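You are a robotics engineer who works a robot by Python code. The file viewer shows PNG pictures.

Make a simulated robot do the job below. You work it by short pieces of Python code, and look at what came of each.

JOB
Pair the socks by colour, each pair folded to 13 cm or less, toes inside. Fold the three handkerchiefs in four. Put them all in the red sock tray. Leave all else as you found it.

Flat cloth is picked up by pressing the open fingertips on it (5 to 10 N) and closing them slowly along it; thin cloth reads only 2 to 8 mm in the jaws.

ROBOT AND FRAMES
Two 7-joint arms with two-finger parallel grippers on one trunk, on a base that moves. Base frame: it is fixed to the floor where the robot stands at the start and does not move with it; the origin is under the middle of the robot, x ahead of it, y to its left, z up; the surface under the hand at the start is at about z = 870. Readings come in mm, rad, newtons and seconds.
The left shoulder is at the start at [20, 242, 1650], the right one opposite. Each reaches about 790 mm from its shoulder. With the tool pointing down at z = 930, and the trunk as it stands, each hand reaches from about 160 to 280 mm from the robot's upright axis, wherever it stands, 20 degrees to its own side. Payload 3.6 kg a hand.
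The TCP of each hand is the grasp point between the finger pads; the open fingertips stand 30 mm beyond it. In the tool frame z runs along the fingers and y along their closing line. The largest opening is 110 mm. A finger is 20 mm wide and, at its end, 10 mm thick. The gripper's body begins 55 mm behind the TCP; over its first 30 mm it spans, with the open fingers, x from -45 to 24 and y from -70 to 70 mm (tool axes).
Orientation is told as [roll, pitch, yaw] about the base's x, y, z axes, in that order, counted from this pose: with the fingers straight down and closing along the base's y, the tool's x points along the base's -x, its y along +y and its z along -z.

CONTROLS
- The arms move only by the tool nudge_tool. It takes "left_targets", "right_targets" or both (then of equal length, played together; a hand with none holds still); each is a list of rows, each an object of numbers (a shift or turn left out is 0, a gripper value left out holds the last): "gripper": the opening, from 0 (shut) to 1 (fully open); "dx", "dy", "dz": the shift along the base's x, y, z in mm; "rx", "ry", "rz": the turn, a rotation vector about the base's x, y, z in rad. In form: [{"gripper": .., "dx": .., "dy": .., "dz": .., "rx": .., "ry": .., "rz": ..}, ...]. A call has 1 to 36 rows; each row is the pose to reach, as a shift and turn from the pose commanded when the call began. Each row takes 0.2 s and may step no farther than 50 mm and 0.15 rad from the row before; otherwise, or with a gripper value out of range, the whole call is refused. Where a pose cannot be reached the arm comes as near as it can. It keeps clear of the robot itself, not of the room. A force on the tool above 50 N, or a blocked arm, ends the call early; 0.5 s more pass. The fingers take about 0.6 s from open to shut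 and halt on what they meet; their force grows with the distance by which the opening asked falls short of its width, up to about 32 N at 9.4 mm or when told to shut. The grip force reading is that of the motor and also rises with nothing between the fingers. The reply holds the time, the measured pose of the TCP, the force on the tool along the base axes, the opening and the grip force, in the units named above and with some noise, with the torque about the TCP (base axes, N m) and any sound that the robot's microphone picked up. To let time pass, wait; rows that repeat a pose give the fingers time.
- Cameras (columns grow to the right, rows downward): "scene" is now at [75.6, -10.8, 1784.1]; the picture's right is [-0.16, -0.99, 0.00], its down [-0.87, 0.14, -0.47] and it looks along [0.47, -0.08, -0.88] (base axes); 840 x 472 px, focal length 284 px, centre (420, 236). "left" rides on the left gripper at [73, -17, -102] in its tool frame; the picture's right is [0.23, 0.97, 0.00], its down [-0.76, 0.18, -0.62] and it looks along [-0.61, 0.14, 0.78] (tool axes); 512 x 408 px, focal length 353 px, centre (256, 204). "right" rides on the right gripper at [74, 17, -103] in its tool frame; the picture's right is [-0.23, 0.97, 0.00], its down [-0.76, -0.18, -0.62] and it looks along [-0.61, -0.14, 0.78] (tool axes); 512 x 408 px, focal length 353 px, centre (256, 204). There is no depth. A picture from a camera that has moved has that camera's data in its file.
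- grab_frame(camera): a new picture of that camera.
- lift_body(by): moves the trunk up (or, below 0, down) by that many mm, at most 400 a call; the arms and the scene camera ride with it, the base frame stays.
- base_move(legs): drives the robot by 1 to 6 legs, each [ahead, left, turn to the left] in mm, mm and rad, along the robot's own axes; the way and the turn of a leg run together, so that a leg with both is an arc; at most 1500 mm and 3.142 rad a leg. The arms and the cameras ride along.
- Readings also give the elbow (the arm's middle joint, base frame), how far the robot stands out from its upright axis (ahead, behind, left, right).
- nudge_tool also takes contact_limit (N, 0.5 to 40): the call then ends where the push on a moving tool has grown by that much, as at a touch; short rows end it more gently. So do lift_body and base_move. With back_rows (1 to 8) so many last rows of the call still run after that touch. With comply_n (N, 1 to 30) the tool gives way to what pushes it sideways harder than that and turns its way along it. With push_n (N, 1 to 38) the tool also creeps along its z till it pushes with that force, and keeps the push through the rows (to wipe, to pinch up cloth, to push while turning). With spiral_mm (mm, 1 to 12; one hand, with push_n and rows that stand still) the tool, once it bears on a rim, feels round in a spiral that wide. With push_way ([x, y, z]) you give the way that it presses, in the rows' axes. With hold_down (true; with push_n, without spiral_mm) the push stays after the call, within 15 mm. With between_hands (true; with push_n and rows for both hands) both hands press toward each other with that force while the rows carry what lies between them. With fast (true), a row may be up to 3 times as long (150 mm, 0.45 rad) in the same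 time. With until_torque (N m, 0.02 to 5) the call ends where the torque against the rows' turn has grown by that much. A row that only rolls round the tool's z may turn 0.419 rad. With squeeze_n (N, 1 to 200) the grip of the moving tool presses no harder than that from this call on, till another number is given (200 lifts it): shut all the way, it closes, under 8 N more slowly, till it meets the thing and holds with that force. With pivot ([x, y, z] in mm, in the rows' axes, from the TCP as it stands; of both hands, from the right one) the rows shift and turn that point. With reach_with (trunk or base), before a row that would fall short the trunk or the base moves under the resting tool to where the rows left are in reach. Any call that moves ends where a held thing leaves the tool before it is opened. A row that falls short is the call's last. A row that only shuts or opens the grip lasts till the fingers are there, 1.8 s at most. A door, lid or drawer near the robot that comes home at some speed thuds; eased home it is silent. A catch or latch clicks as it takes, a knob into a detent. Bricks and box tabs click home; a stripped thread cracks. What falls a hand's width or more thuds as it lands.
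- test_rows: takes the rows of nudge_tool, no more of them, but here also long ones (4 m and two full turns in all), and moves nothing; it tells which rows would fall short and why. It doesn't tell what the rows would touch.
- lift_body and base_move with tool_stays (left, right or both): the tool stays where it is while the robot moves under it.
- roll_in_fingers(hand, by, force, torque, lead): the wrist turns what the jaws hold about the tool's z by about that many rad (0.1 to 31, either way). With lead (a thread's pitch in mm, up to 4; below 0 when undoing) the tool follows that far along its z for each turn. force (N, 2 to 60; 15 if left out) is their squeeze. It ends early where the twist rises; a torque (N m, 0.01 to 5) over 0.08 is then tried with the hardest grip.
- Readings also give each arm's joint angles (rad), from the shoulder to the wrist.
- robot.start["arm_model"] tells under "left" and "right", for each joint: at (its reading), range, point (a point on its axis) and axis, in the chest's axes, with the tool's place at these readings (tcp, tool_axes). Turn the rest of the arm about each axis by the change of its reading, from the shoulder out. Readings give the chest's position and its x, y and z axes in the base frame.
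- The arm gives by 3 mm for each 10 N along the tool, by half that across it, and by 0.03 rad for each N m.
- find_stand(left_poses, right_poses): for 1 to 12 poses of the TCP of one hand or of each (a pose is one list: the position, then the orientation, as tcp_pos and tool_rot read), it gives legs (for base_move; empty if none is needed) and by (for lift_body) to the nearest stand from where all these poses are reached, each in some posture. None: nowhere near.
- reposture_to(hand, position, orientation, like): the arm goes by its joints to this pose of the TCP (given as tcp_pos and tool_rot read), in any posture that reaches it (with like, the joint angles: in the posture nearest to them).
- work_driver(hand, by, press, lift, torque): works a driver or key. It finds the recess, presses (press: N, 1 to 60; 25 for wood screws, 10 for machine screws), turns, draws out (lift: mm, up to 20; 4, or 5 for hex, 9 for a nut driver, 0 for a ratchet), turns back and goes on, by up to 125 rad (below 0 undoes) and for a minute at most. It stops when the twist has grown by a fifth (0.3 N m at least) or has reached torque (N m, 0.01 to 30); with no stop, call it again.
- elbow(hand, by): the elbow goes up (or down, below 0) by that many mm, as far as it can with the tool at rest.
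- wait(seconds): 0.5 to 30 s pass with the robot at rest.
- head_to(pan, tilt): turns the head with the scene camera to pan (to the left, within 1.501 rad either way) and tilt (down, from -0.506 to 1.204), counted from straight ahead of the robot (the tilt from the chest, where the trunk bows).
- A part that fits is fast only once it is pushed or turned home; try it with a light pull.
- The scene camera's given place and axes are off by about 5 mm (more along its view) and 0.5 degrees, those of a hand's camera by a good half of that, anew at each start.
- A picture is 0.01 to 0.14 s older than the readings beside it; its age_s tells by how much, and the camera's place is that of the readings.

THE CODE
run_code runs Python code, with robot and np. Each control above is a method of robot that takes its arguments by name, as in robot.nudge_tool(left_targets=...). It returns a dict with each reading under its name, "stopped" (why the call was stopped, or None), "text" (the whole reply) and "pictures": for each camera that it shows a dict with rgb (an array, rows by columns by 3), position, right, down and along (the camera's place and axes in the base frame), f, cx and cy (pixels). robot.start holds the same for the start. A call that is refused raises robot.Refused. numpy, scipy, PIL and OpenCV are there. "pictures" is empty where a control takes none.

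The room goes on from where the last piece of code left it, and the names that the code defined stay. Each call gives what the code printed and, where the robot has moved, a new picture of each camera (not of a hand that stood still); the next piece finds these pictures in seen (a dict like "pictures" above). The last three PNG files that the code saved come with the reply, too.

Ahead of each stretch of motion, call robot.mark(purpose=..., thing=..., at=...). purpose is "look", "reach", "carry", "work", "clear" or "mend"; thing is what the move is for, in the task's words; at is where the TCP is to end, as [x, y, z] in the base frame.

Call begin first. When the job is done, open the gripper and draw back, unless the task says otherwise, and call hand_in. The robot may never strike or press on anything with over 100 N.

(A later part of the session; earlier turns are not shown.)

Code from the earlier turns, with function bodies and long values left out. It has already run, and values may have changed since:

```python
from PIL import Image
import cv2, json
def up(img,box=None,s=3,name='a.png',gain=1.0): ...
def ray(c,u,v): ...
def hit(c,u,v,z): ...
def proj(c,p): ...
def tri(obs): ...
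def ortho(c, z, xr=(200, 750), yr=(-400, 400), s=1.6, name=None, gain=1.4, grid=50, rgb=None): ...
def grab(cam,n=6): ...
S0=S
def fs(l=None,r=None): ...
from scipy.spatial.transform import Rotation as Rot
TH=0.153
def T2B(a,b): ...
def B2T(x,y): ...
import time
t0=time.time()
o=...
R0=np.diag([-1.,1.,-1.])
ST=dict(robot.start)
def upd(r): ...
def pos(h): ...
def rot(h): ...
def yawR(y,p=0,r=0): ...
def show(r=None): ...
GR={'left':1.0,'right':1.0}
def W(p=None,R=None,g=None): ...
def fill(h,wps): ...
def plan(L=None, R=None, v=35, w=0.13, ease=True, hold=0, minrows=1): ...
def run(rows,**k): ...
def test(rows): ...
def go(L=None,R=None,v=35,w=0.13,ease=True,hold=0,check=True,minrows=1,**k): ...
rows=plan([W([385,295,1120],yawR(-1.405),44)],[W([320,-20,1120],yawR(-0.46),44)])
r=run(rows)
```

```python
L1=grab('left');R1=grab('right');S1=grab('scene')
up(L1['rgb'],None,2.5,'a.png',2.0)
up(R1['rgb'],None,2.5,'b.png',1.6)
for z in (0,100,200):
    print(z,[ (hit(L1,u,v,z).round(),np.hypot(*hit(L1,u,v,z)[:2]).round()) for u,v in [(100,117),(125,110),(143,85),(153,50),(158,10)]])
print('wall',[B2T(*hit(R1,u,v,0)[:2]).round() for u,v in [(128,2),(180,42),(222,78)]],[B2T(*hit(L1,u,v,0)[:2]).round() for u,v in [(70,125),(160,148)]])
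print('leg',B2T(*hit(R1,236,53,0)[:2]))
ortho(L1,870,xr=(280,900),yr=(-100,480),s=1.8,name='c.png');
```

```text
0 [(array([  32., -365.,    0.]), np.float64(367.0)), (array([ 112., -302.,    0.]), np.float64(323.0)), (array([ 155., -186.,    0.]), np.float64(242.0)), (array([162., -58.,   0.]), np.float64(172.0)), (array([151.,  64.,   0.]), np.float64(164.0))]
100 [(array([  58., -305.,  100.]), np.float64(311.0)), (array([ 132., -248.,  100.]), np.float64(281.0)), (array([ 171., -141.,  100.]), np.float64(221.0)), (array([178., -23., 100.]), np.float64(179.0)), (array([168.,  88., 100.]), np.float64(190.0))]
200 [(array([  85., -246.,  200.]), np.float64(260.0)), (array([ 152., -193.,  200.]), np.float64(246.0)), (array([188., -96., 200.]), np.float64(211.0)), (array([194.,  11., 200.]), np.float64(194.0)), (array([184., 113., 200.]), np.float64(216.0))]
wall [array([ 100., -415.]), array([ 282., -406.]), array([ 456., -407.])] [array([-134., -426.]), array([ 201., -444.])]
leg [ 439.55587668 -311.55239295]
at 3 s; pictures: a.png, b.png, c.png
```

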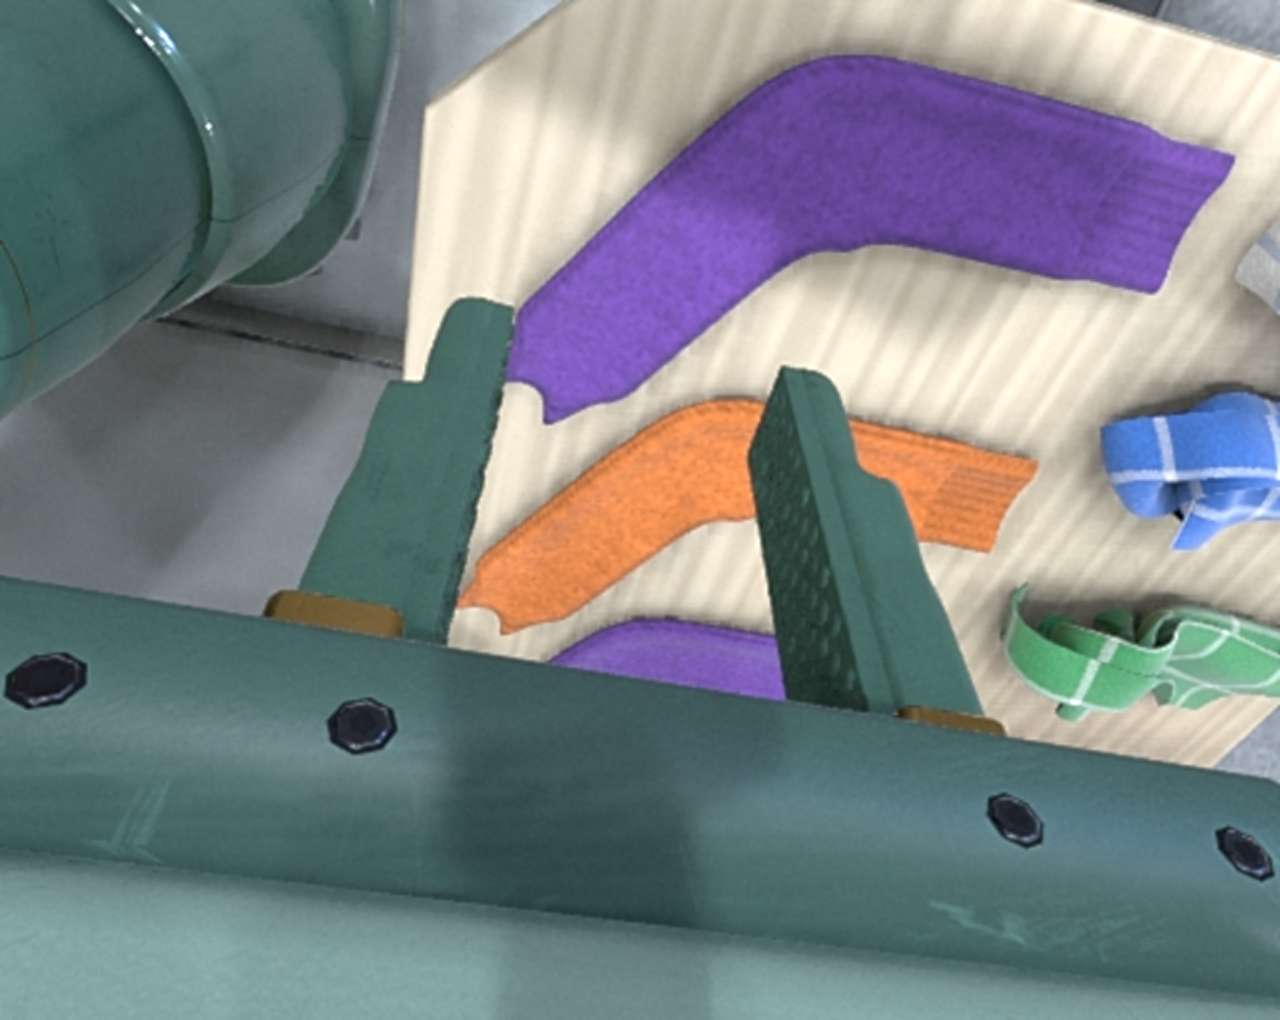

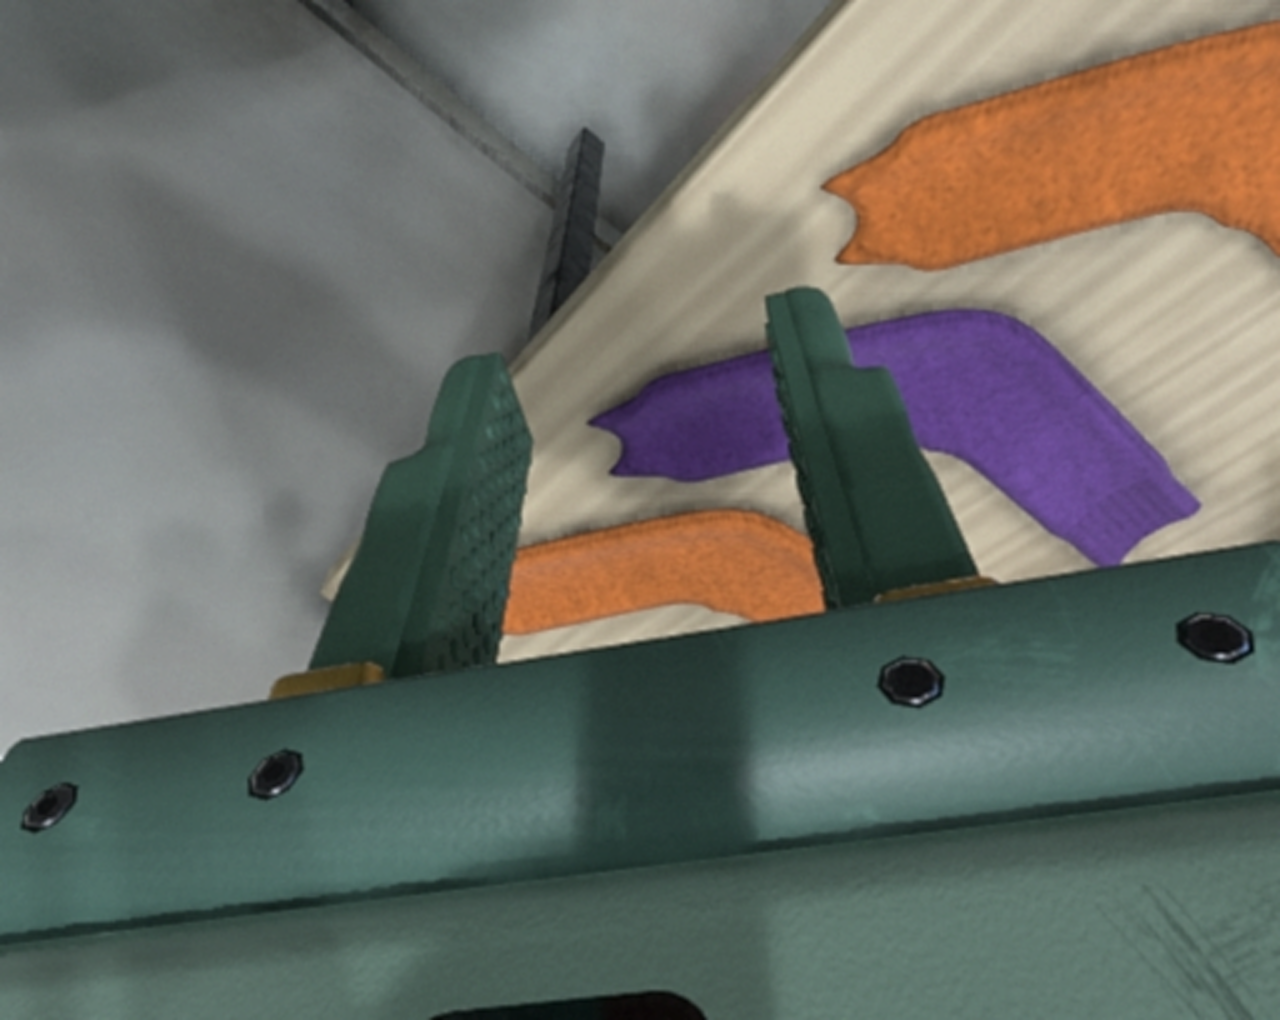

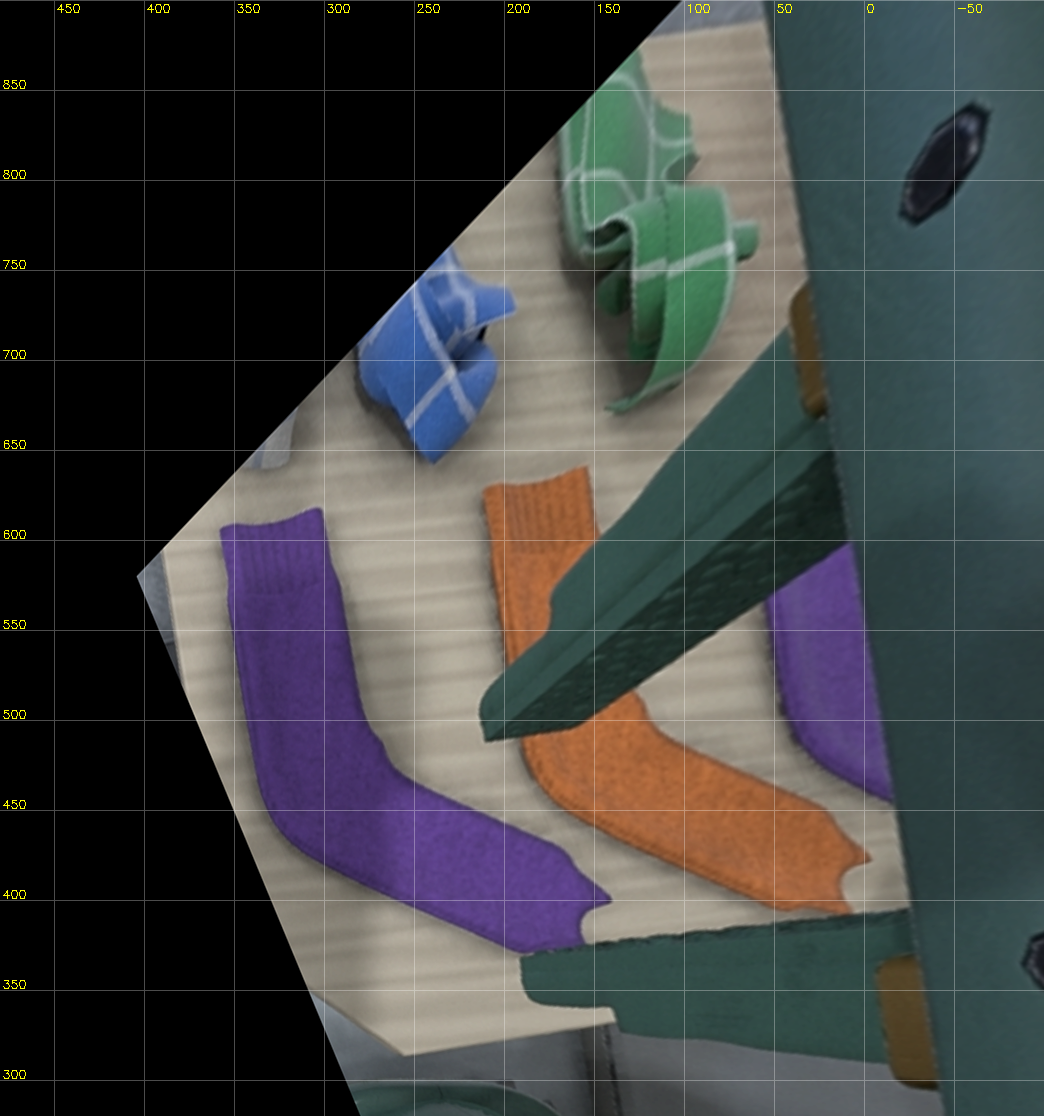

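```python
def rel(p,st):
    c,s=np.cos(st[2]),np.sin(st[2]);dx,dy=p[0]-st[0],p[1]-st[1]
    return [c*dx+s*dy,-s*dx+c*dy,p[2],p[3],p[4],p[5]-st[2]]
st=(130,50,0)
fs([rel(p,st) for p in ([584,326,898,0,0,-1.405],[632,34,900,0,0,-1.405],[600,100,1020,0,0,-1.405])],[rel(p,st) for p in ([402,186,898,0,0,-.41],[449,-107,900,0,0,-.41],[400,100,1020,0,0,-.41])])
robot.mark(purpose='reach',thing='purple sock',at=[515,345,1000])
r=upd(robot.base_move(legs=[[130,50,0]]));show()
r=upd(robot.lift_body(by=-120));show()
r=upd(robot.lift_body(by=-280,tool_stays='both'));show(r);print(ST['chest axes'],ST['left_joint angles'],ST['right_joint angles'])
```

```text
legs: []
by: -500.0
t=5.7 stopped=None
left p=[510.7, 345.4, 1120.3] r=[-0.002, 0.005, -1.402] F=[-0.2, 0.0, 0.1] w=44.2 g=0.1 elb=[226.0, 349.0, 1352.1]
right p=[446.3, 30.2, 1120.2] r=[-0.002, -0.003, -0.459] F=[0.1, 0.2, -0.1] w=44.2 g=0.0 elb=[240.0, -167.1, 1351.1]
base [125.7, 49.0, 0.002] out [440.0, 290.0, 390.0, 310.0] chest [125.8, 48.7, 1649.4]
t=7.7 stopped=None
left p=[511.9, 345.9, 1000.7] r=[-0.004, 0.005, -1.402] F=[0.1, 0.1, 0.3] w=44.2 g=0.1 elb=[230.9, 389.0, 1243.9]
right p=[448.0, 30.5, 999.5] r=[-0.002, -0.003, -0.459] F=[-0.1, 0.1, 0.0] w=44.2 g=0.0 elb=[240.0, -167.0, 1231.0]
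base [125.9, 49.1, 0.002] out [450.0, 290.0, 410.0, 310.0] chest [129.6, 49.5, 1530.2]
t=9.2 stopped=None
left p=[512.2, 346.0, 1000.3] r=[-0.004, 0.005, -1.402] F=[0.1, -0.1, 0.0] w=44.2 g=0.0 elb=[228.0, 394.8, 1181.9]
right p=[448.1, 30.6, 1000.0] r=[-0.002, -0.003, -0.459] F=[0.1, 0.3, 0.1] w=44.2 g=0.0 elb=[227.9, -156.9, 1165.0]
base [125.9, 49.1, 0.002] out [450.0, 290.0, 410.0, 300.0] chest [131.8, 49.3, 1467.1]
   right hand out of reach, approached as far as the arm can : row 1
[[0.9999, 0.0034, -0.0098], [-0.0034, 1.0, -0.0001], [0.0098, 0.0001, 1.0]] [0.178, 0.36, -0.215, 1.607, 1.101, -2.1, -0.473] [0.185, -0.054, -0.7, 1.59, 0.841, -2.192, 1.946]
at 9 s; pictures: scene, right, left
```

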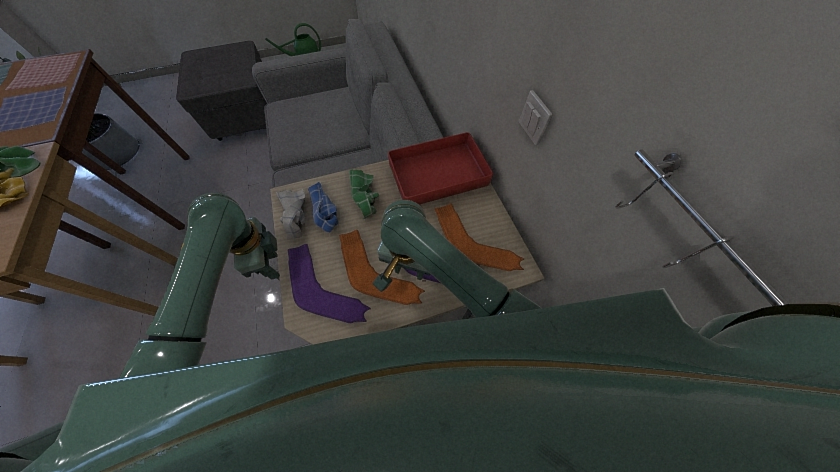

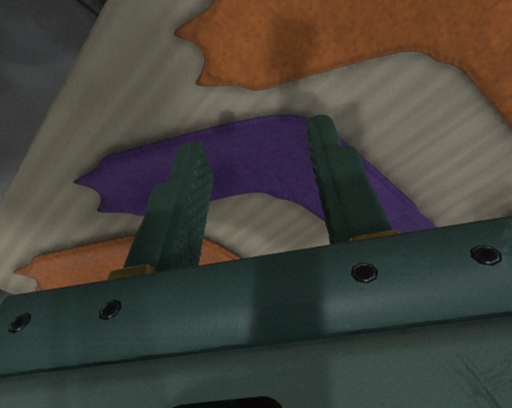

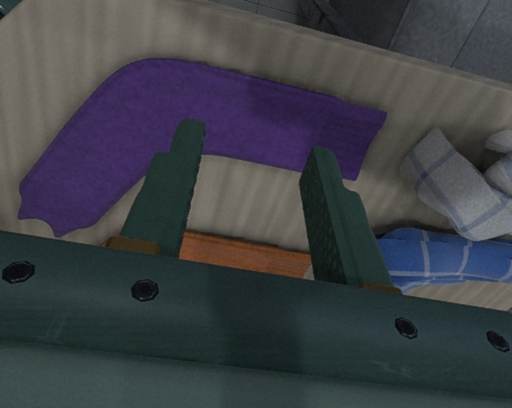

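```python
S2=grab('scene');L2=grab('left');R2=grab('right')
for nm,a,b in [('rail end',(529,171),(638,152)),('hook1',(518,206),(618,206)),('hook2',(540,243),(664,265)),('tray FL top',(389,199),(403,196)),('tray BL top',(377,162),(390,152)),('tray BR top',(442,147),(470,133))]:
    p,e=tri([(S0,*a),(S2,*b)]);print(nm,p.round(),B2T(*p[:2]).round(),e)
AM=robot.start['arm_model']
def chest(): return np.array(ST['chest position'],float),np.array(ST['chest axes'],float).T
def fk(h,q,ch=None):
    m=AM[h];R=np.eye(3);t=np.zeros(3);pts=[];axs=[]
    for i in range(7):
        p=R@np.array(m['point'][i])+t;ax=R@np.array(m['axis'][i]);ax/=np.linalg.norm(ax);pts.append(p);axs.append(ax)
        Q=Rot.from_rotvec(ax*(q[i]-m['at'][i])).as_matrix()
        R=Q@R;t=Q@(t-p)+p
    tcp=R@np.array(m['tcp'])+t;TA=R@np.array(m['tool_axes']).T
    c,C=ch or chest()
    return c+C@tcp,C@TA,np.array([c+C@p for p in pts]),np.array([C@a for a in axs])
for h in GR:
    p,A,pts,_=fk(h,ST[h+'_joint angles']);print(h,p.round(),pos(h),pts.round())
for h,yw,p in (('left',-1.405,[584,326,930]),('right',-.41,[402,186,930])):
    print(test(plan(*([[W(p,yawR(yw))],None] if h=='left' else [None,[W(p,yawR(yw))]]))))
ortho(L2,870,xr=(330,800),yr=(100,420),s=2.2,name='a.png');
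ortho(R2,870,xr=(330,720),yr=(-320,150),s=2.2,name='b.png');
```

```text
rail end [ 454. -317. 1301.] [ 400. -382.] [np.float64(0.2), np.float64(0.2)]
hook1 [ 396. -287. 1255.] [ 348. -344.] [np.float64(0.3), np.float64(0.3)]
hook2 [ 300. -303. 1254.] [ 250. -345.] [np.float64(0.5), np.float64(0.5)]
tray FL top [789.   3. 811.] [ 781. -117.] [np.float64(1.6), np.float64(1.6)]
tray BL top [894.  28. 920.] [ 888. -109.] [np.float64(2.0), np.float64(2.0)]
tray BR top [ 903. -237.  951.] [ 857. -372.] [np.float64(0.7), np.float64(0.7)]
left [ 512.  346. 1001.] [ 512.2  346.  1000.3] [[ 151.  223. 1467.]
 [ 150.  291. 1467.]
 [ 165.  324. 1381.]
 [ 228.  395. 1182.]
 [ 323.  386. 1166.]
 [ 513.  345. 1191.]
 [ 512.  346. 1136.]]
right [ 448.   31. 1000.] [ 448.1   30.6 1000. ] [[ 152. -124. 1467.]
 [ 152. -192. 1467.]
 [ 168. -187. 1375.]
 [ 228. -156. 1165.]
 [ 302.  -95. 1154.]
 [ 447.   31. 1190.]
 [ 447.   31. 1135.]]
every row is in reach
right hand would fall short: row 7 (row 7: the arm would meet the robot's body; short by 7.0 mm and 0.0 rad; the last pose is in reach with the trunk moved by -100.0 mm; with reach_with the robot looks for a place from which the rows are in reach)
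at 9 s; pictures: scene, a.png, b.png
```

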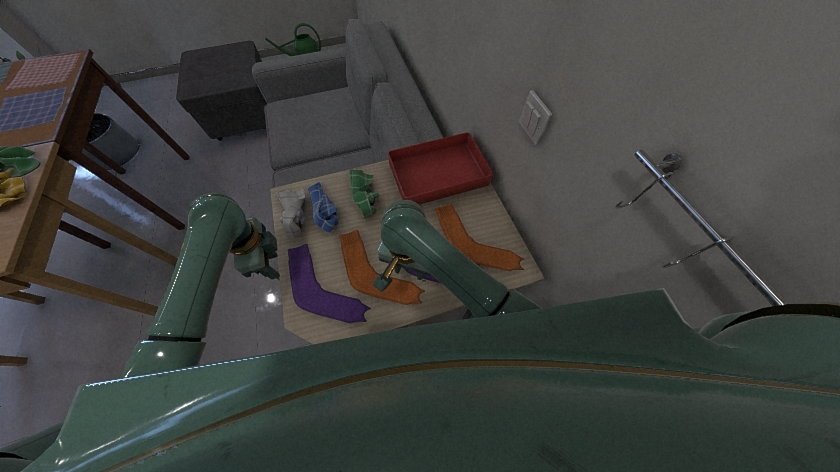

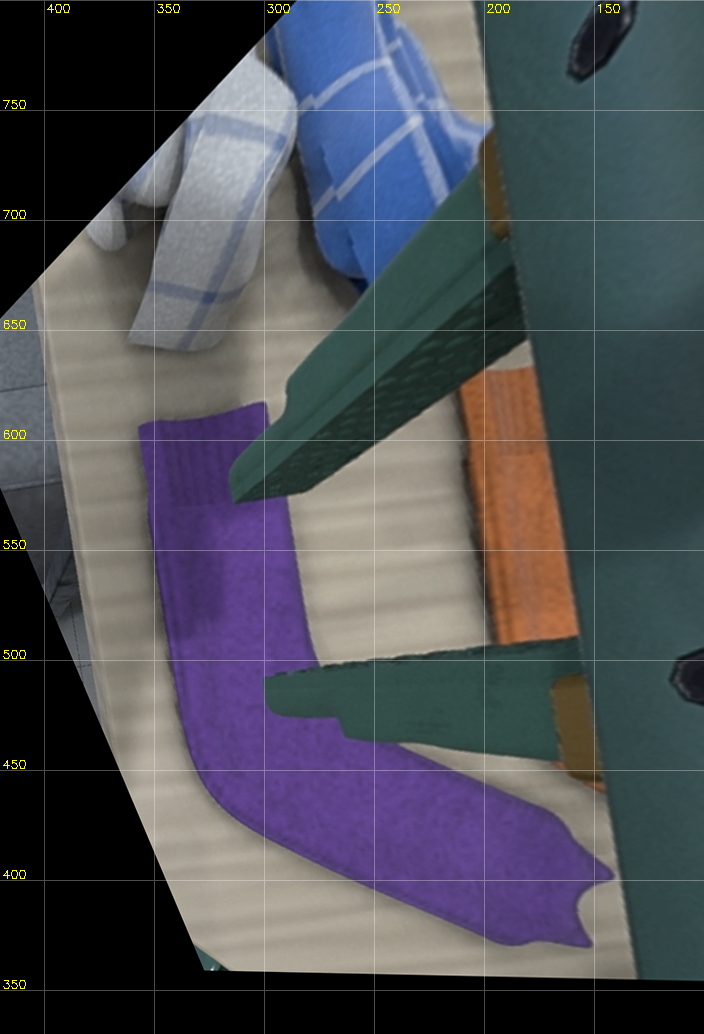

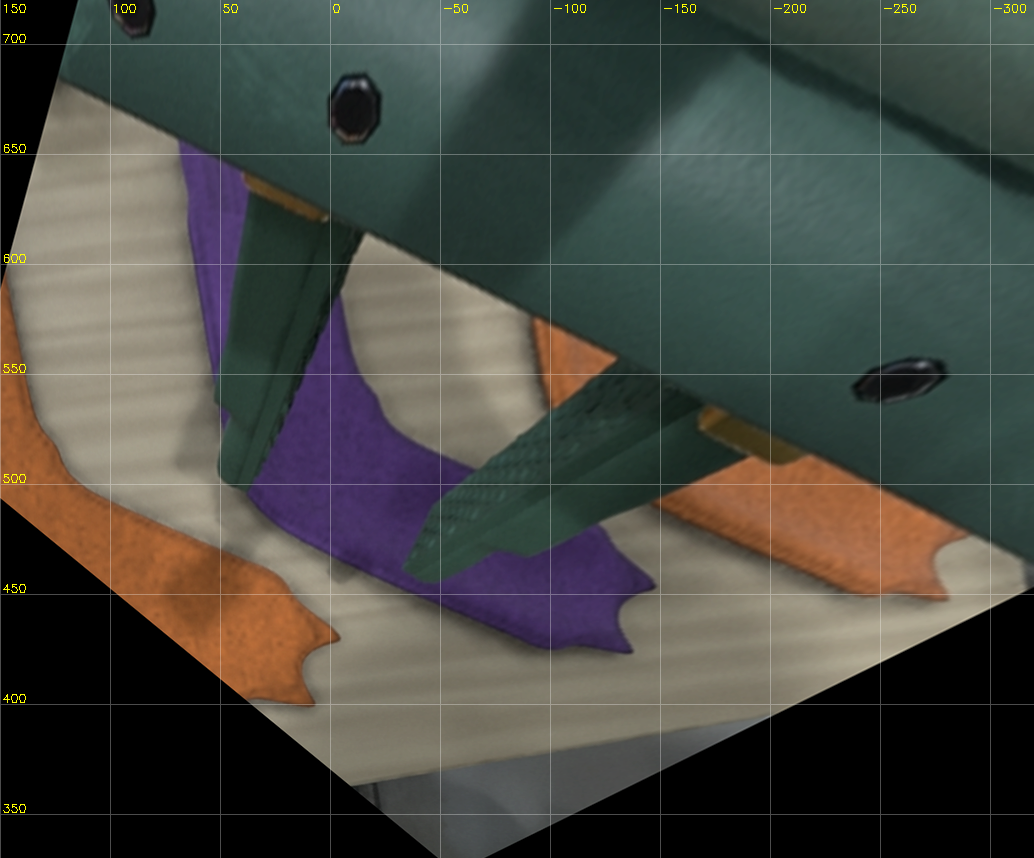

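```python
def circle(sh,wr,sw,side):
    sh=np.array(sh,float);wr=np.array(wr,float);d=np.linalg.norm(wr-sh);u=(wr-sh)/d
    l1,l2=313.4,289.5
    k=(d*d+l1*l1-l2*l2)/(2*d);r=np.sqrt(max(l1*l1-k*k,0))
    dn=np.array([0,0,-1.]);dn-=u*(dn@u);dn/=np.linalg.norm(dn);o=np.cross(u,dn)*side
    return sh+u*k+r*(np.cos(sw)*dn+np.sin(sw)*o)
def swivel(h):
    _,_,pts,_=fk(h,ST[h+'_joint angles']);side=1 if h=='left' else -1
    sws=np.radians(np.arange(-90,150));e=[np.linalg.norm(circle(pts[1],pts[5],s,side)-pts[3]) for s in sws]
    return round(np.degrees(sws[np.argmin(e)])),round(min(e))
print(swivel('left'),swivel('right'))
for sh,wr in [((152,-192,1467),(447,31,1190)),((152,-192,1310),(447,31,1190)),((152,-192,1310),(402,186,1090)),((152,-192,1310),(449,-107,1090)),((152,-192,1310),(425,-107,1200))]:
    print(sh,wr)
    for s in (20,30,40,50,60):
        e=circle(sh,wr,np.radians(s),-1);print('  ',s,e.round(),'b',B2T(*e[:2])[1].round(),'slope',np.degrees(np.arcsin((wr[2]-e[2])/289.5)).round())
```

```text
(28, 0) (5, 0)
(152, -192, 1467) (447, 31, 1190)
   20 [ 262. -191. 1174.] b -229.0 slope 3.0
   30 [ 288. -211. 1185.] b -252.0 slope 1.0
   40 [ 314. -226. 1201.] b -271.0 slope -2.0
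   50 [ 339. -236. 1220.] b -285.0 slope -6.0
   60 [ 364. -242. 1242.] b -294.0 slope -10.0
(152, -192, 1310) (447, 31, 1190)
   20 [ 308. -173. 1039.] b -218.0 slope 32.0
   30 [ 334. -199. 1055.] b -247.0 slope 28.0
   40 [ 359. -221. 1077.] b -273.0 slope 23.0
   50 [ 383. -238. 1104.] b -294.0 slope 17.0
   60 [ 405. -250. 1135.] b -309.0 slope 11.0
(152, -192, 1310) (402, 186, 1090)
   20 [ 294.  -80. 1054.] b -124.0 slope 7.0
   30 [ 319.  -90. 1065.] b -138.0 slope 5.0
   40 [ 342.  -97. 1080.] b -148.0 slope 2.0
   50 [ 364. -101. 1098.] b -155.0 slope -2.0
   60 [ 384. -101. 1119.] b -159.0 slope -6.0
(152, -192, 1310) (449, -107, 1090)
   20 [ 215. -257. 1010.] b -287.0 slope 16.0
   30 [ 235. -290. 1024.] b -322.0 slope 13.0
   40 [ 257. -318. 1043.] b -354.0 slope 9.0
   50 [ 281. -341. 1067.] b -380.0 slope 5.0
   60 [ 306. -359. 1094.] b -401.0 slope -1.0
(152, -192, 1310) (425, -107, 1200)
   20 [ 252. -253. 1020.] b -289.0 slope 39.0
   30 [ 271. -290. 1037.] b -328.0 slope 34.0
   40 [ 291. -323. 1061.] b -364.0 slope 29.0
   50 [ 311. -350. 1091.] b -393.0 slope 22.0
   60 [ 332. -371. 1126.] b -417.0 slope 15.0
at 9 s; pictures: none, as the robot has not moved
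```

```python
robot.mark(purpose='reach',thing='purple sock',at=[584,326,930])
r=upd(robot.elbow(hand='right',by=28));show(r);print(swivel('right'))
r=upd(robot.lift_body(by=-145,tool_stays='both'));show(r);print(swivel('left'),swivel('right'))
rows=plan([W([584,325,928],yawR(-1.41),44)],[W([402,187,928],yawR(-.41),44)])
t=test(rows);print(t)
if 'short' not in t:
    r=run(rows);show(r);print(swivel('left'),swivel('right'))
```

```text
t=10.4 stopped=None
left p=[512.2, 345.7, 999.9] r=[-0.004, 0.003, -1.402] F=[0.3, 0.0, 0.4] w=44.2 g=0.1 elb=[228.1, 395.1, 1181.0]
right p=[447.4, 31.2, 1000.0] r=[-0.004, -0.003, -0.459] F=[0.3, 0.1, 0.1] w=44.2 g=0.0 elb=[299.9, -217.9, 1192.1]
base [125.9, 49.1, 0.002] out [450.0, 290.0, 410.0, 340.0] chest [131.7, 49.4, 1466.6]
(35, 1)
t=13.3 stopped=None
left p=[512.3, 345.9, 1000.2] r=[-0.004, 0.003, -1.4] F=[0.2, 0.0, 0.0] w=44.2 g=0.2 elb=[272.9, 467.9, 1084.8]
right p=[448.0, 30.7, 999.9] r=[-0.001, -0.003, -0.457] F=[-0.2, 0.1, 0.0] w=44.2 g=0.0 elb=[385.0, -236.1, 1098.0]
base [125.9, 49.1, 0.002] out [450.0, 290.0, 490.0, 350.0] chest [147.9, 49.3, 1321.5]
(42, 0) (47, 2)
every row is in reach
t=15.8 stopped=None
left p=[583.4, 325.2, 928.0] r=[0.0, 0.002, -1.41] F=[0.1, -0.1, 0.0] w=44.2 g=0.1 elb=[310.1, 410.1, 1068.8]
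right p=[401.8, 186.7, 927.6] r=[0.0, 0.004, -0.417] F=[0.1, 0.0, 0.0] w=44.2 g=0.1 elb=[362.1, -99.9, 1092.9]
base [125.9, 49.1, 0.002] out [520.0, 290.0, 430.0, 300.0] chest [148.0, 49.4, 1322.0]
   left joints allow a turn about the tool's z of : [2.793, -2.618]
   right joints allow a turn about the tool's z of : [0.349, -5.585]
(34, 1) (41, 1)
at 16 s; pictures: scene, right, left
```

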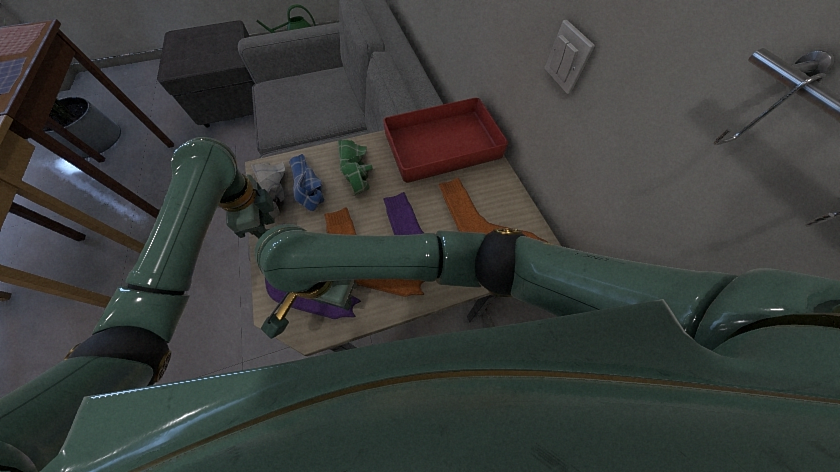

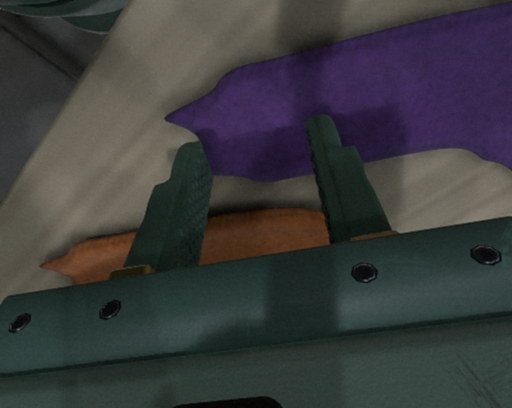

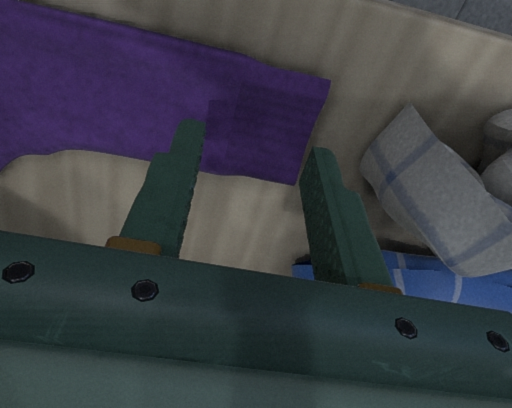

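```python
def toolM(Rr): return Rr.as_matrix()@R0
def foot(p,Rr,w):
    A=toolM(Rr);out=[]
    for s in (1,-1):
        out.append(np.array([p+A@np.array([x,s*y,30]) for x,y in ((-10,w/2),(10,w/2),(10,w/2+10),(-10,w/2+10))]))
    return out
def view(c,z,cen,half=90,s=5,name='a.png',feet=(),pts=(),gain=1.5,grid=20):
    xr=(cen[0]-half,cen[0]+half);yr=(cen[1]-half,cen[1]+half)
    im=ortho(c,z,xr,yr,s,None,gain,grid)
    f=lambda q:(int((yr[1]-q[1])*s),int((xr[1]-q[0])*s))
    for F in feet:
        for q in F: cv2.polylines(im,[np.array([f(a) for a in q])],True,(0,255,255),1)
    for q in pts: cv2.circle(im,f(q),4,(255,0,0),-1)
    if name: Image.fromarray(im).save(name)
    return im
for h,n in (('left','a.png'),('right','b.png')):
    view(grab(h,3),872,pos(h),80,5,n,[foot(pos(h),rot(h),44)])
```

```text
at 16 s; pictures: a.png, b.png
```

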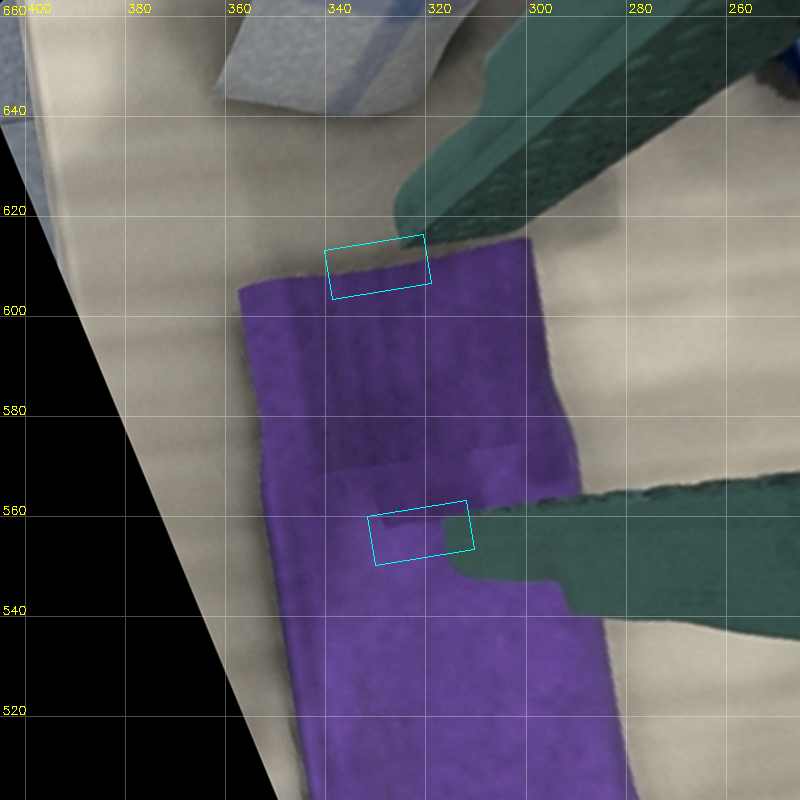

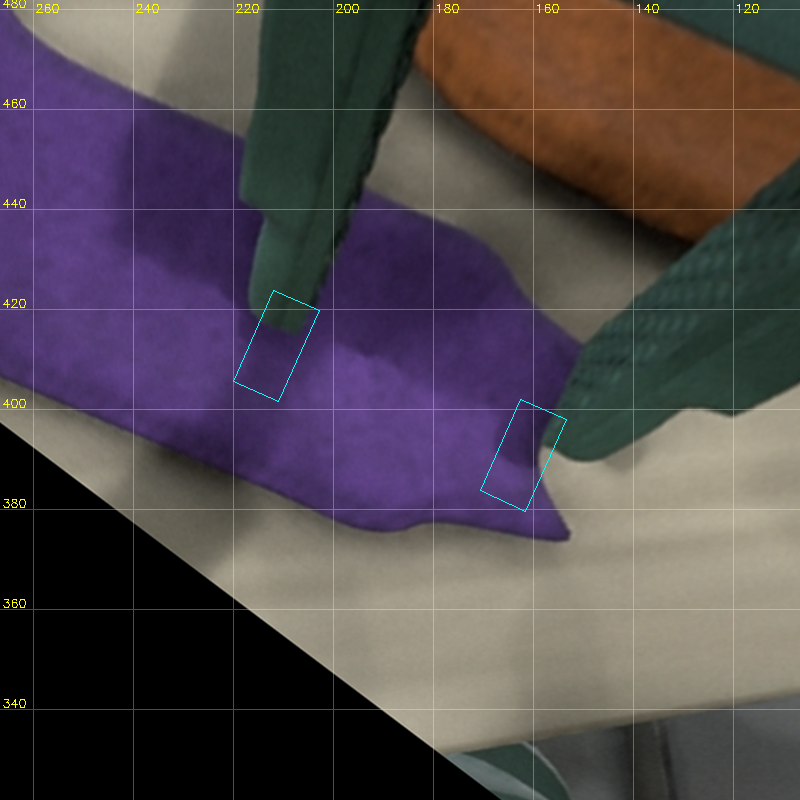

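```python
robot.mark(purpose='reach',thing='purple sock',at=[580,324.5,902])
r=go([W([580,324.5,909],yawR(-1.41))],[W([405,186,909],yawR(-.41))],v=12,ease=False);show()
def still(h,gs): return [dict(gripper=float(g/110.)) for g in gs]
r=run({'left_targets':still('left',[44,44]),'right_targets':still('right',[44,44])},push_n=7);show(r)
```

```text
t=17.2 stopped=None
left p=[579.7, 324.1, 909.1] r=[0.0, 0.002, -1.41] F=[0.0, 0.3, 0.0] w=44.2 g=0.1 elb=[305.0, 408.1, 1065.1]
right p=[405.2, 186.2, 909.2] r=[0.002, -0.005, -0.409] F=[0.1, 0.1, 0.2] w=44.2 g=0.1 elb=[357.0, -100.0, 1089.1]
base [125.9, 49.1, 0.002] out [510.0, 290.0, 430.0, 300.0] chest [148.0, 49.4, 1322.0]
t=18.1 stopped=None
left p=[580.6, 323.6, 904.4] r=[0.0, 0.002, -1.41] F=[-0.1, 0.2, -0.1] w=44.2 g=0.0 elb=[305.0, 407.0, 1065.0]
right p=[404.8, 186.1, 904.7] r=[0.003, -0.005, -0.409] F=[0.4, -0.1, 0.2] w=44.2 g=0.0 elb=[356.0, -100.0, 1087.8]
base [125.9, 49.1, 0.002] out [510.0, 290.0, 430.0, 300.0] chest [147.9, 49.4, 1322.0]
   left_mean force : [0.01, 0.17, -0.07]
   right_mean force : [0.17, 0.19, 0.0]
   left joints allow a turn about the tool's z of : [2.793, -2.443]
   right joints allow a turn about the tool's z of : [0.349, -5.585]
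at 18 s; pictures: scene, right, left
```

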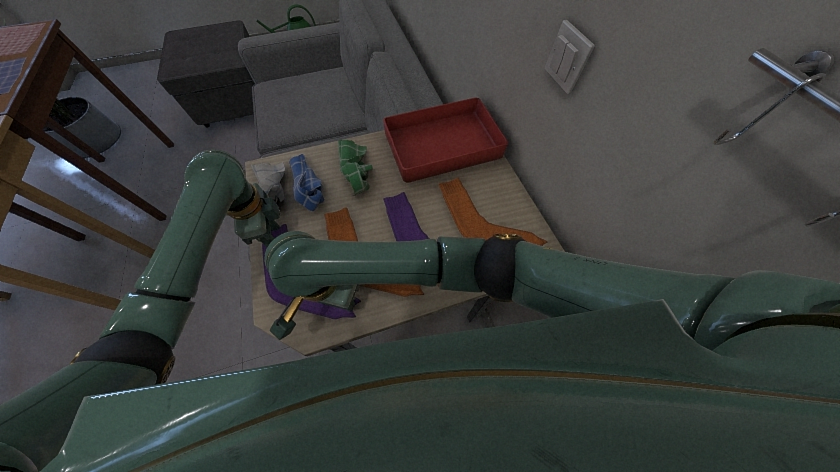

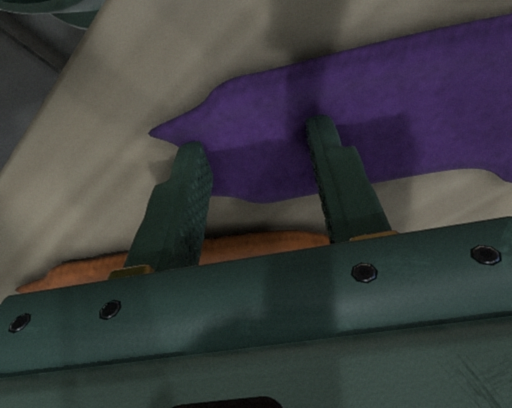

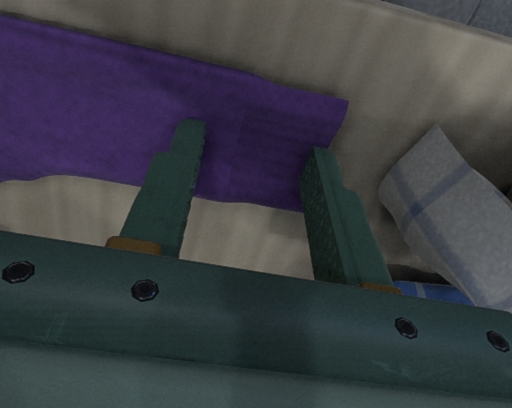

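```python
r=run({'left_targets':still('left',[44]*5),'right_targets':still('right',[44]*5)},push_n=7);show(r)
```

```text
t=19.3 stopped=None
left p=[580.0, 323.9, 900.5] r=[0.002, 0.002, -1.409] F=[-1.5, 0.5, 8.5] w=44.2 g=0.1 elb=[304.0, 406.1, 1064.1]
right p=[405.2, 186.1, 902.7] r=[0.005, -0.005, -0.409] F=[0.7, -1.2, 5.8] w=44.2 g=0.1 elb=[356.1, -99.1, 1088.1]
base [125.9, 49.1, 0.002] out [510.0, 290.0, 430.0, 300.0] chest [146.6, 48.7, 1322.0]
   left_mean force : [-0.66, 0.37, 4.6]
   right_mean force : [0.29, -1.12, 5.58]
   left joints allow a turn about the tool's z of : [2.793, -2.443]
   right joints allow a turn about the tool's z of : [0.349, -5.585]
at 19 s; pictures: scene, left
```

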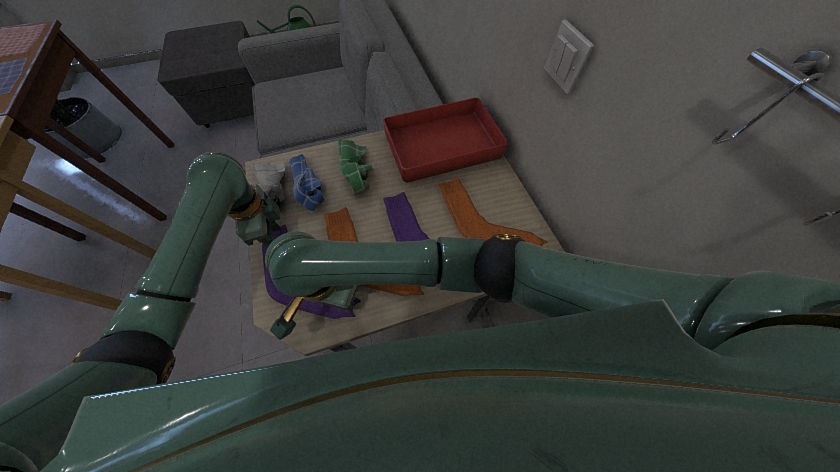

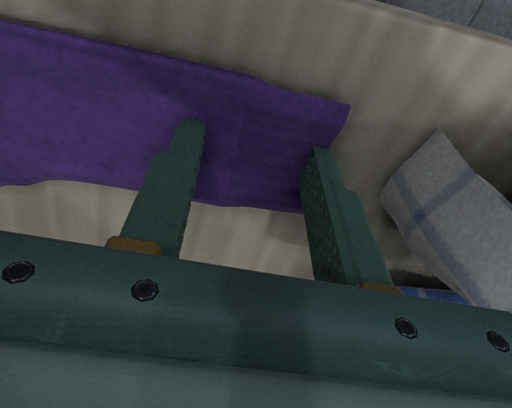

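```python
gs=[38,32,26,20,14,8,2,0,0]
r=run({'left_targets':still('left',gs),'right_targets':still('right',gs)},push_n=7);show(r)
up(grab('left',3)['rgb'],None,2,'a.png',1.6);up(grab('right',3)['rgb'],None,2,'b.png',1.6)
```

```text
t=41.5 stopped=None
left p=[580.2, 323.3, 901.0] r=[-0.002, -0.002, -1.409] F=[-2.3, -1.6, 6.5] w=3.9 g=22.8 elb=[305.0, 406.9, 1065.0]
right p=[404.8, 186.6, 903.0] r=[0.002, -0.007, -0.407] F=[1.5, 1.3, 6.9] w=4.1 g=6.0 elb=[354.9, -98.1, 1087.9]
base [125.9, 49.1, 0.002] out [510.0, 290.0, 430.0, 300.0] chest [146.7, 48.8, 1322.0]
   left_mean force : [-1.3, -0.85, 6.89]
   right_mean force : [1.13, 1.09, 6.97]
   left joints allow a turn about the tool's z of : [2.793, -2.443]
   right joints allow a turn about the tool's z of : [0.349, -5.585]
at 42 s; pictures: scene, right, left, a.png, b.png
```

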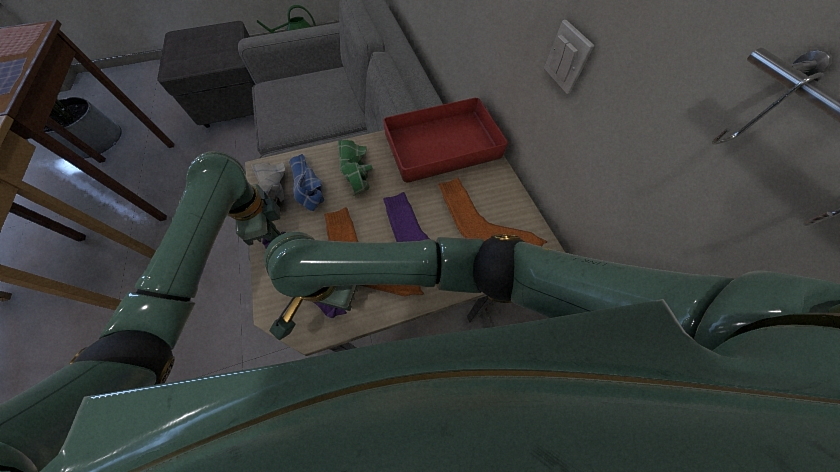

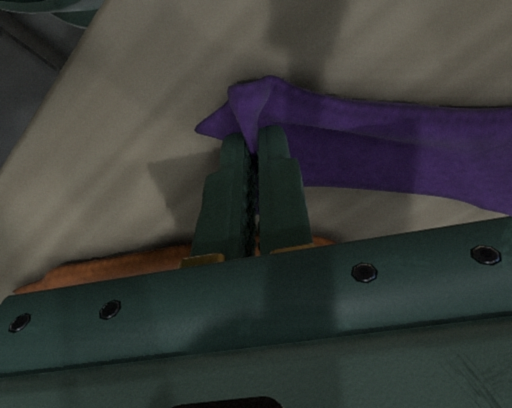

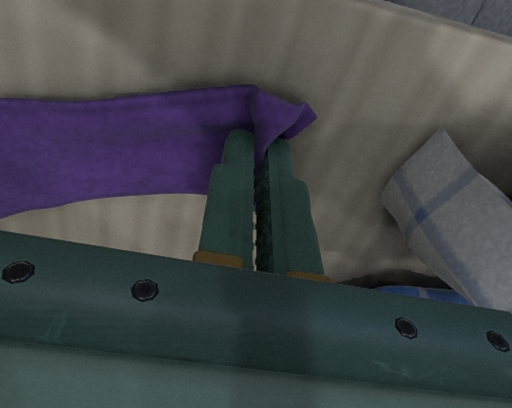

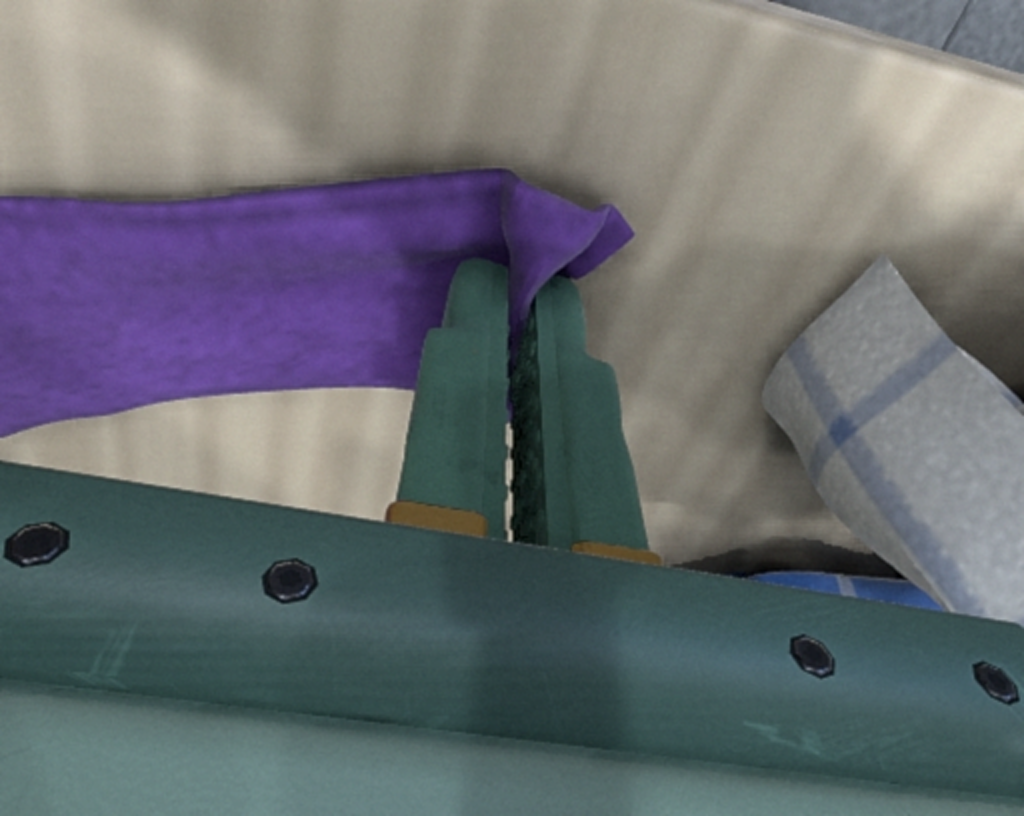

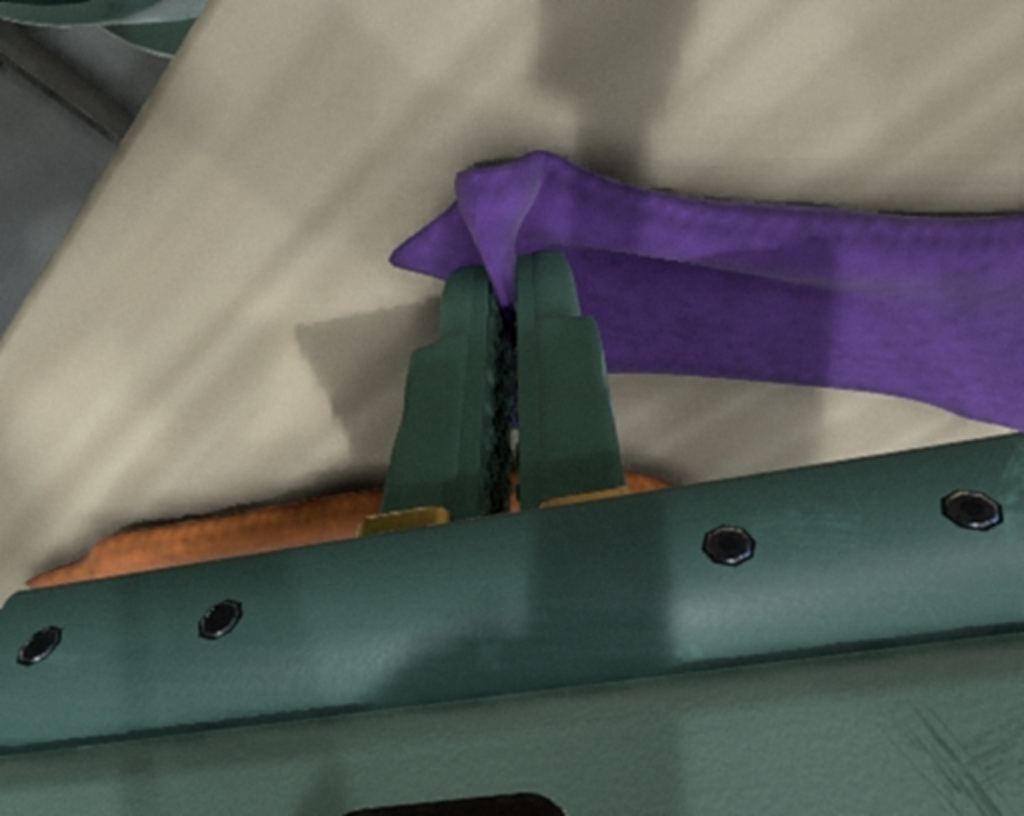

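```python
dL=np.array([-0.987,-0.16,0]);dR=np.array([0.40,0.917,0]);Z=np.array([0,0,1.]);SH=np.array([47,-292.5,0]);mH=np.array([-0.62,0.785,0])
pL0=np.array([580,324,901.]);pR0=np.array([405,186,903.])
YL=yawR(-1.41);YR=yawR(-.41)
Lw=[W(pL0+dL*8+Z*40+mH*10,YL),W(pL0+dL*12+Z*115+SH*0.12,YL),W(pL0+dL*12+Z*115+SH*0.5,YL)]
Rw=[W(pR0+dR*8+Z*40+mH*10,YR),W(pR0+dR*12+Z*115+SH*0.12,YR),W(pR0+dR*12+Z*115+SH*0.5,YR)]
rows=plan(Lw,Rw,v=28);t=test(rows);print(t)
if 'short' not in t:
    robot.mark(purpose='carry',thing='purple sock',at=list(pL0+SH))
    r=run(rows);show(r);print(swivel('left'),swivel('right'))
```

```text
every row is in reach
t=44.0 stopped=None
left p=[592.0, 176.6, 1012.6] r=[0.003, 0.002, -1.414] F=[-0.4, 0.1, -0.1] w=3.9 g=22.9 elb=[397.8, 379.0, 1129.1]
right p=[433.4, 50.1, 1014.0] r=[0.0, 0.002, -0.405] F=[-0.1, 0.3, -0.1] w=3.9 g=5.7 elb=[426.8, -233.7, 1149.1]
base [125.9, 49.1, 0.002] out [520.0, 290.0, 400.0, 350.0] chest [148.0, 49.4, 1321.3]
   left joints allow a turn about the tool's z of : [3.491, -2.618]
   right joints allow a turn about the tool's z of : [0.175, -6.109]
(47, 2) (61, 0)
at 44 s; pictures: scene, right, left
```

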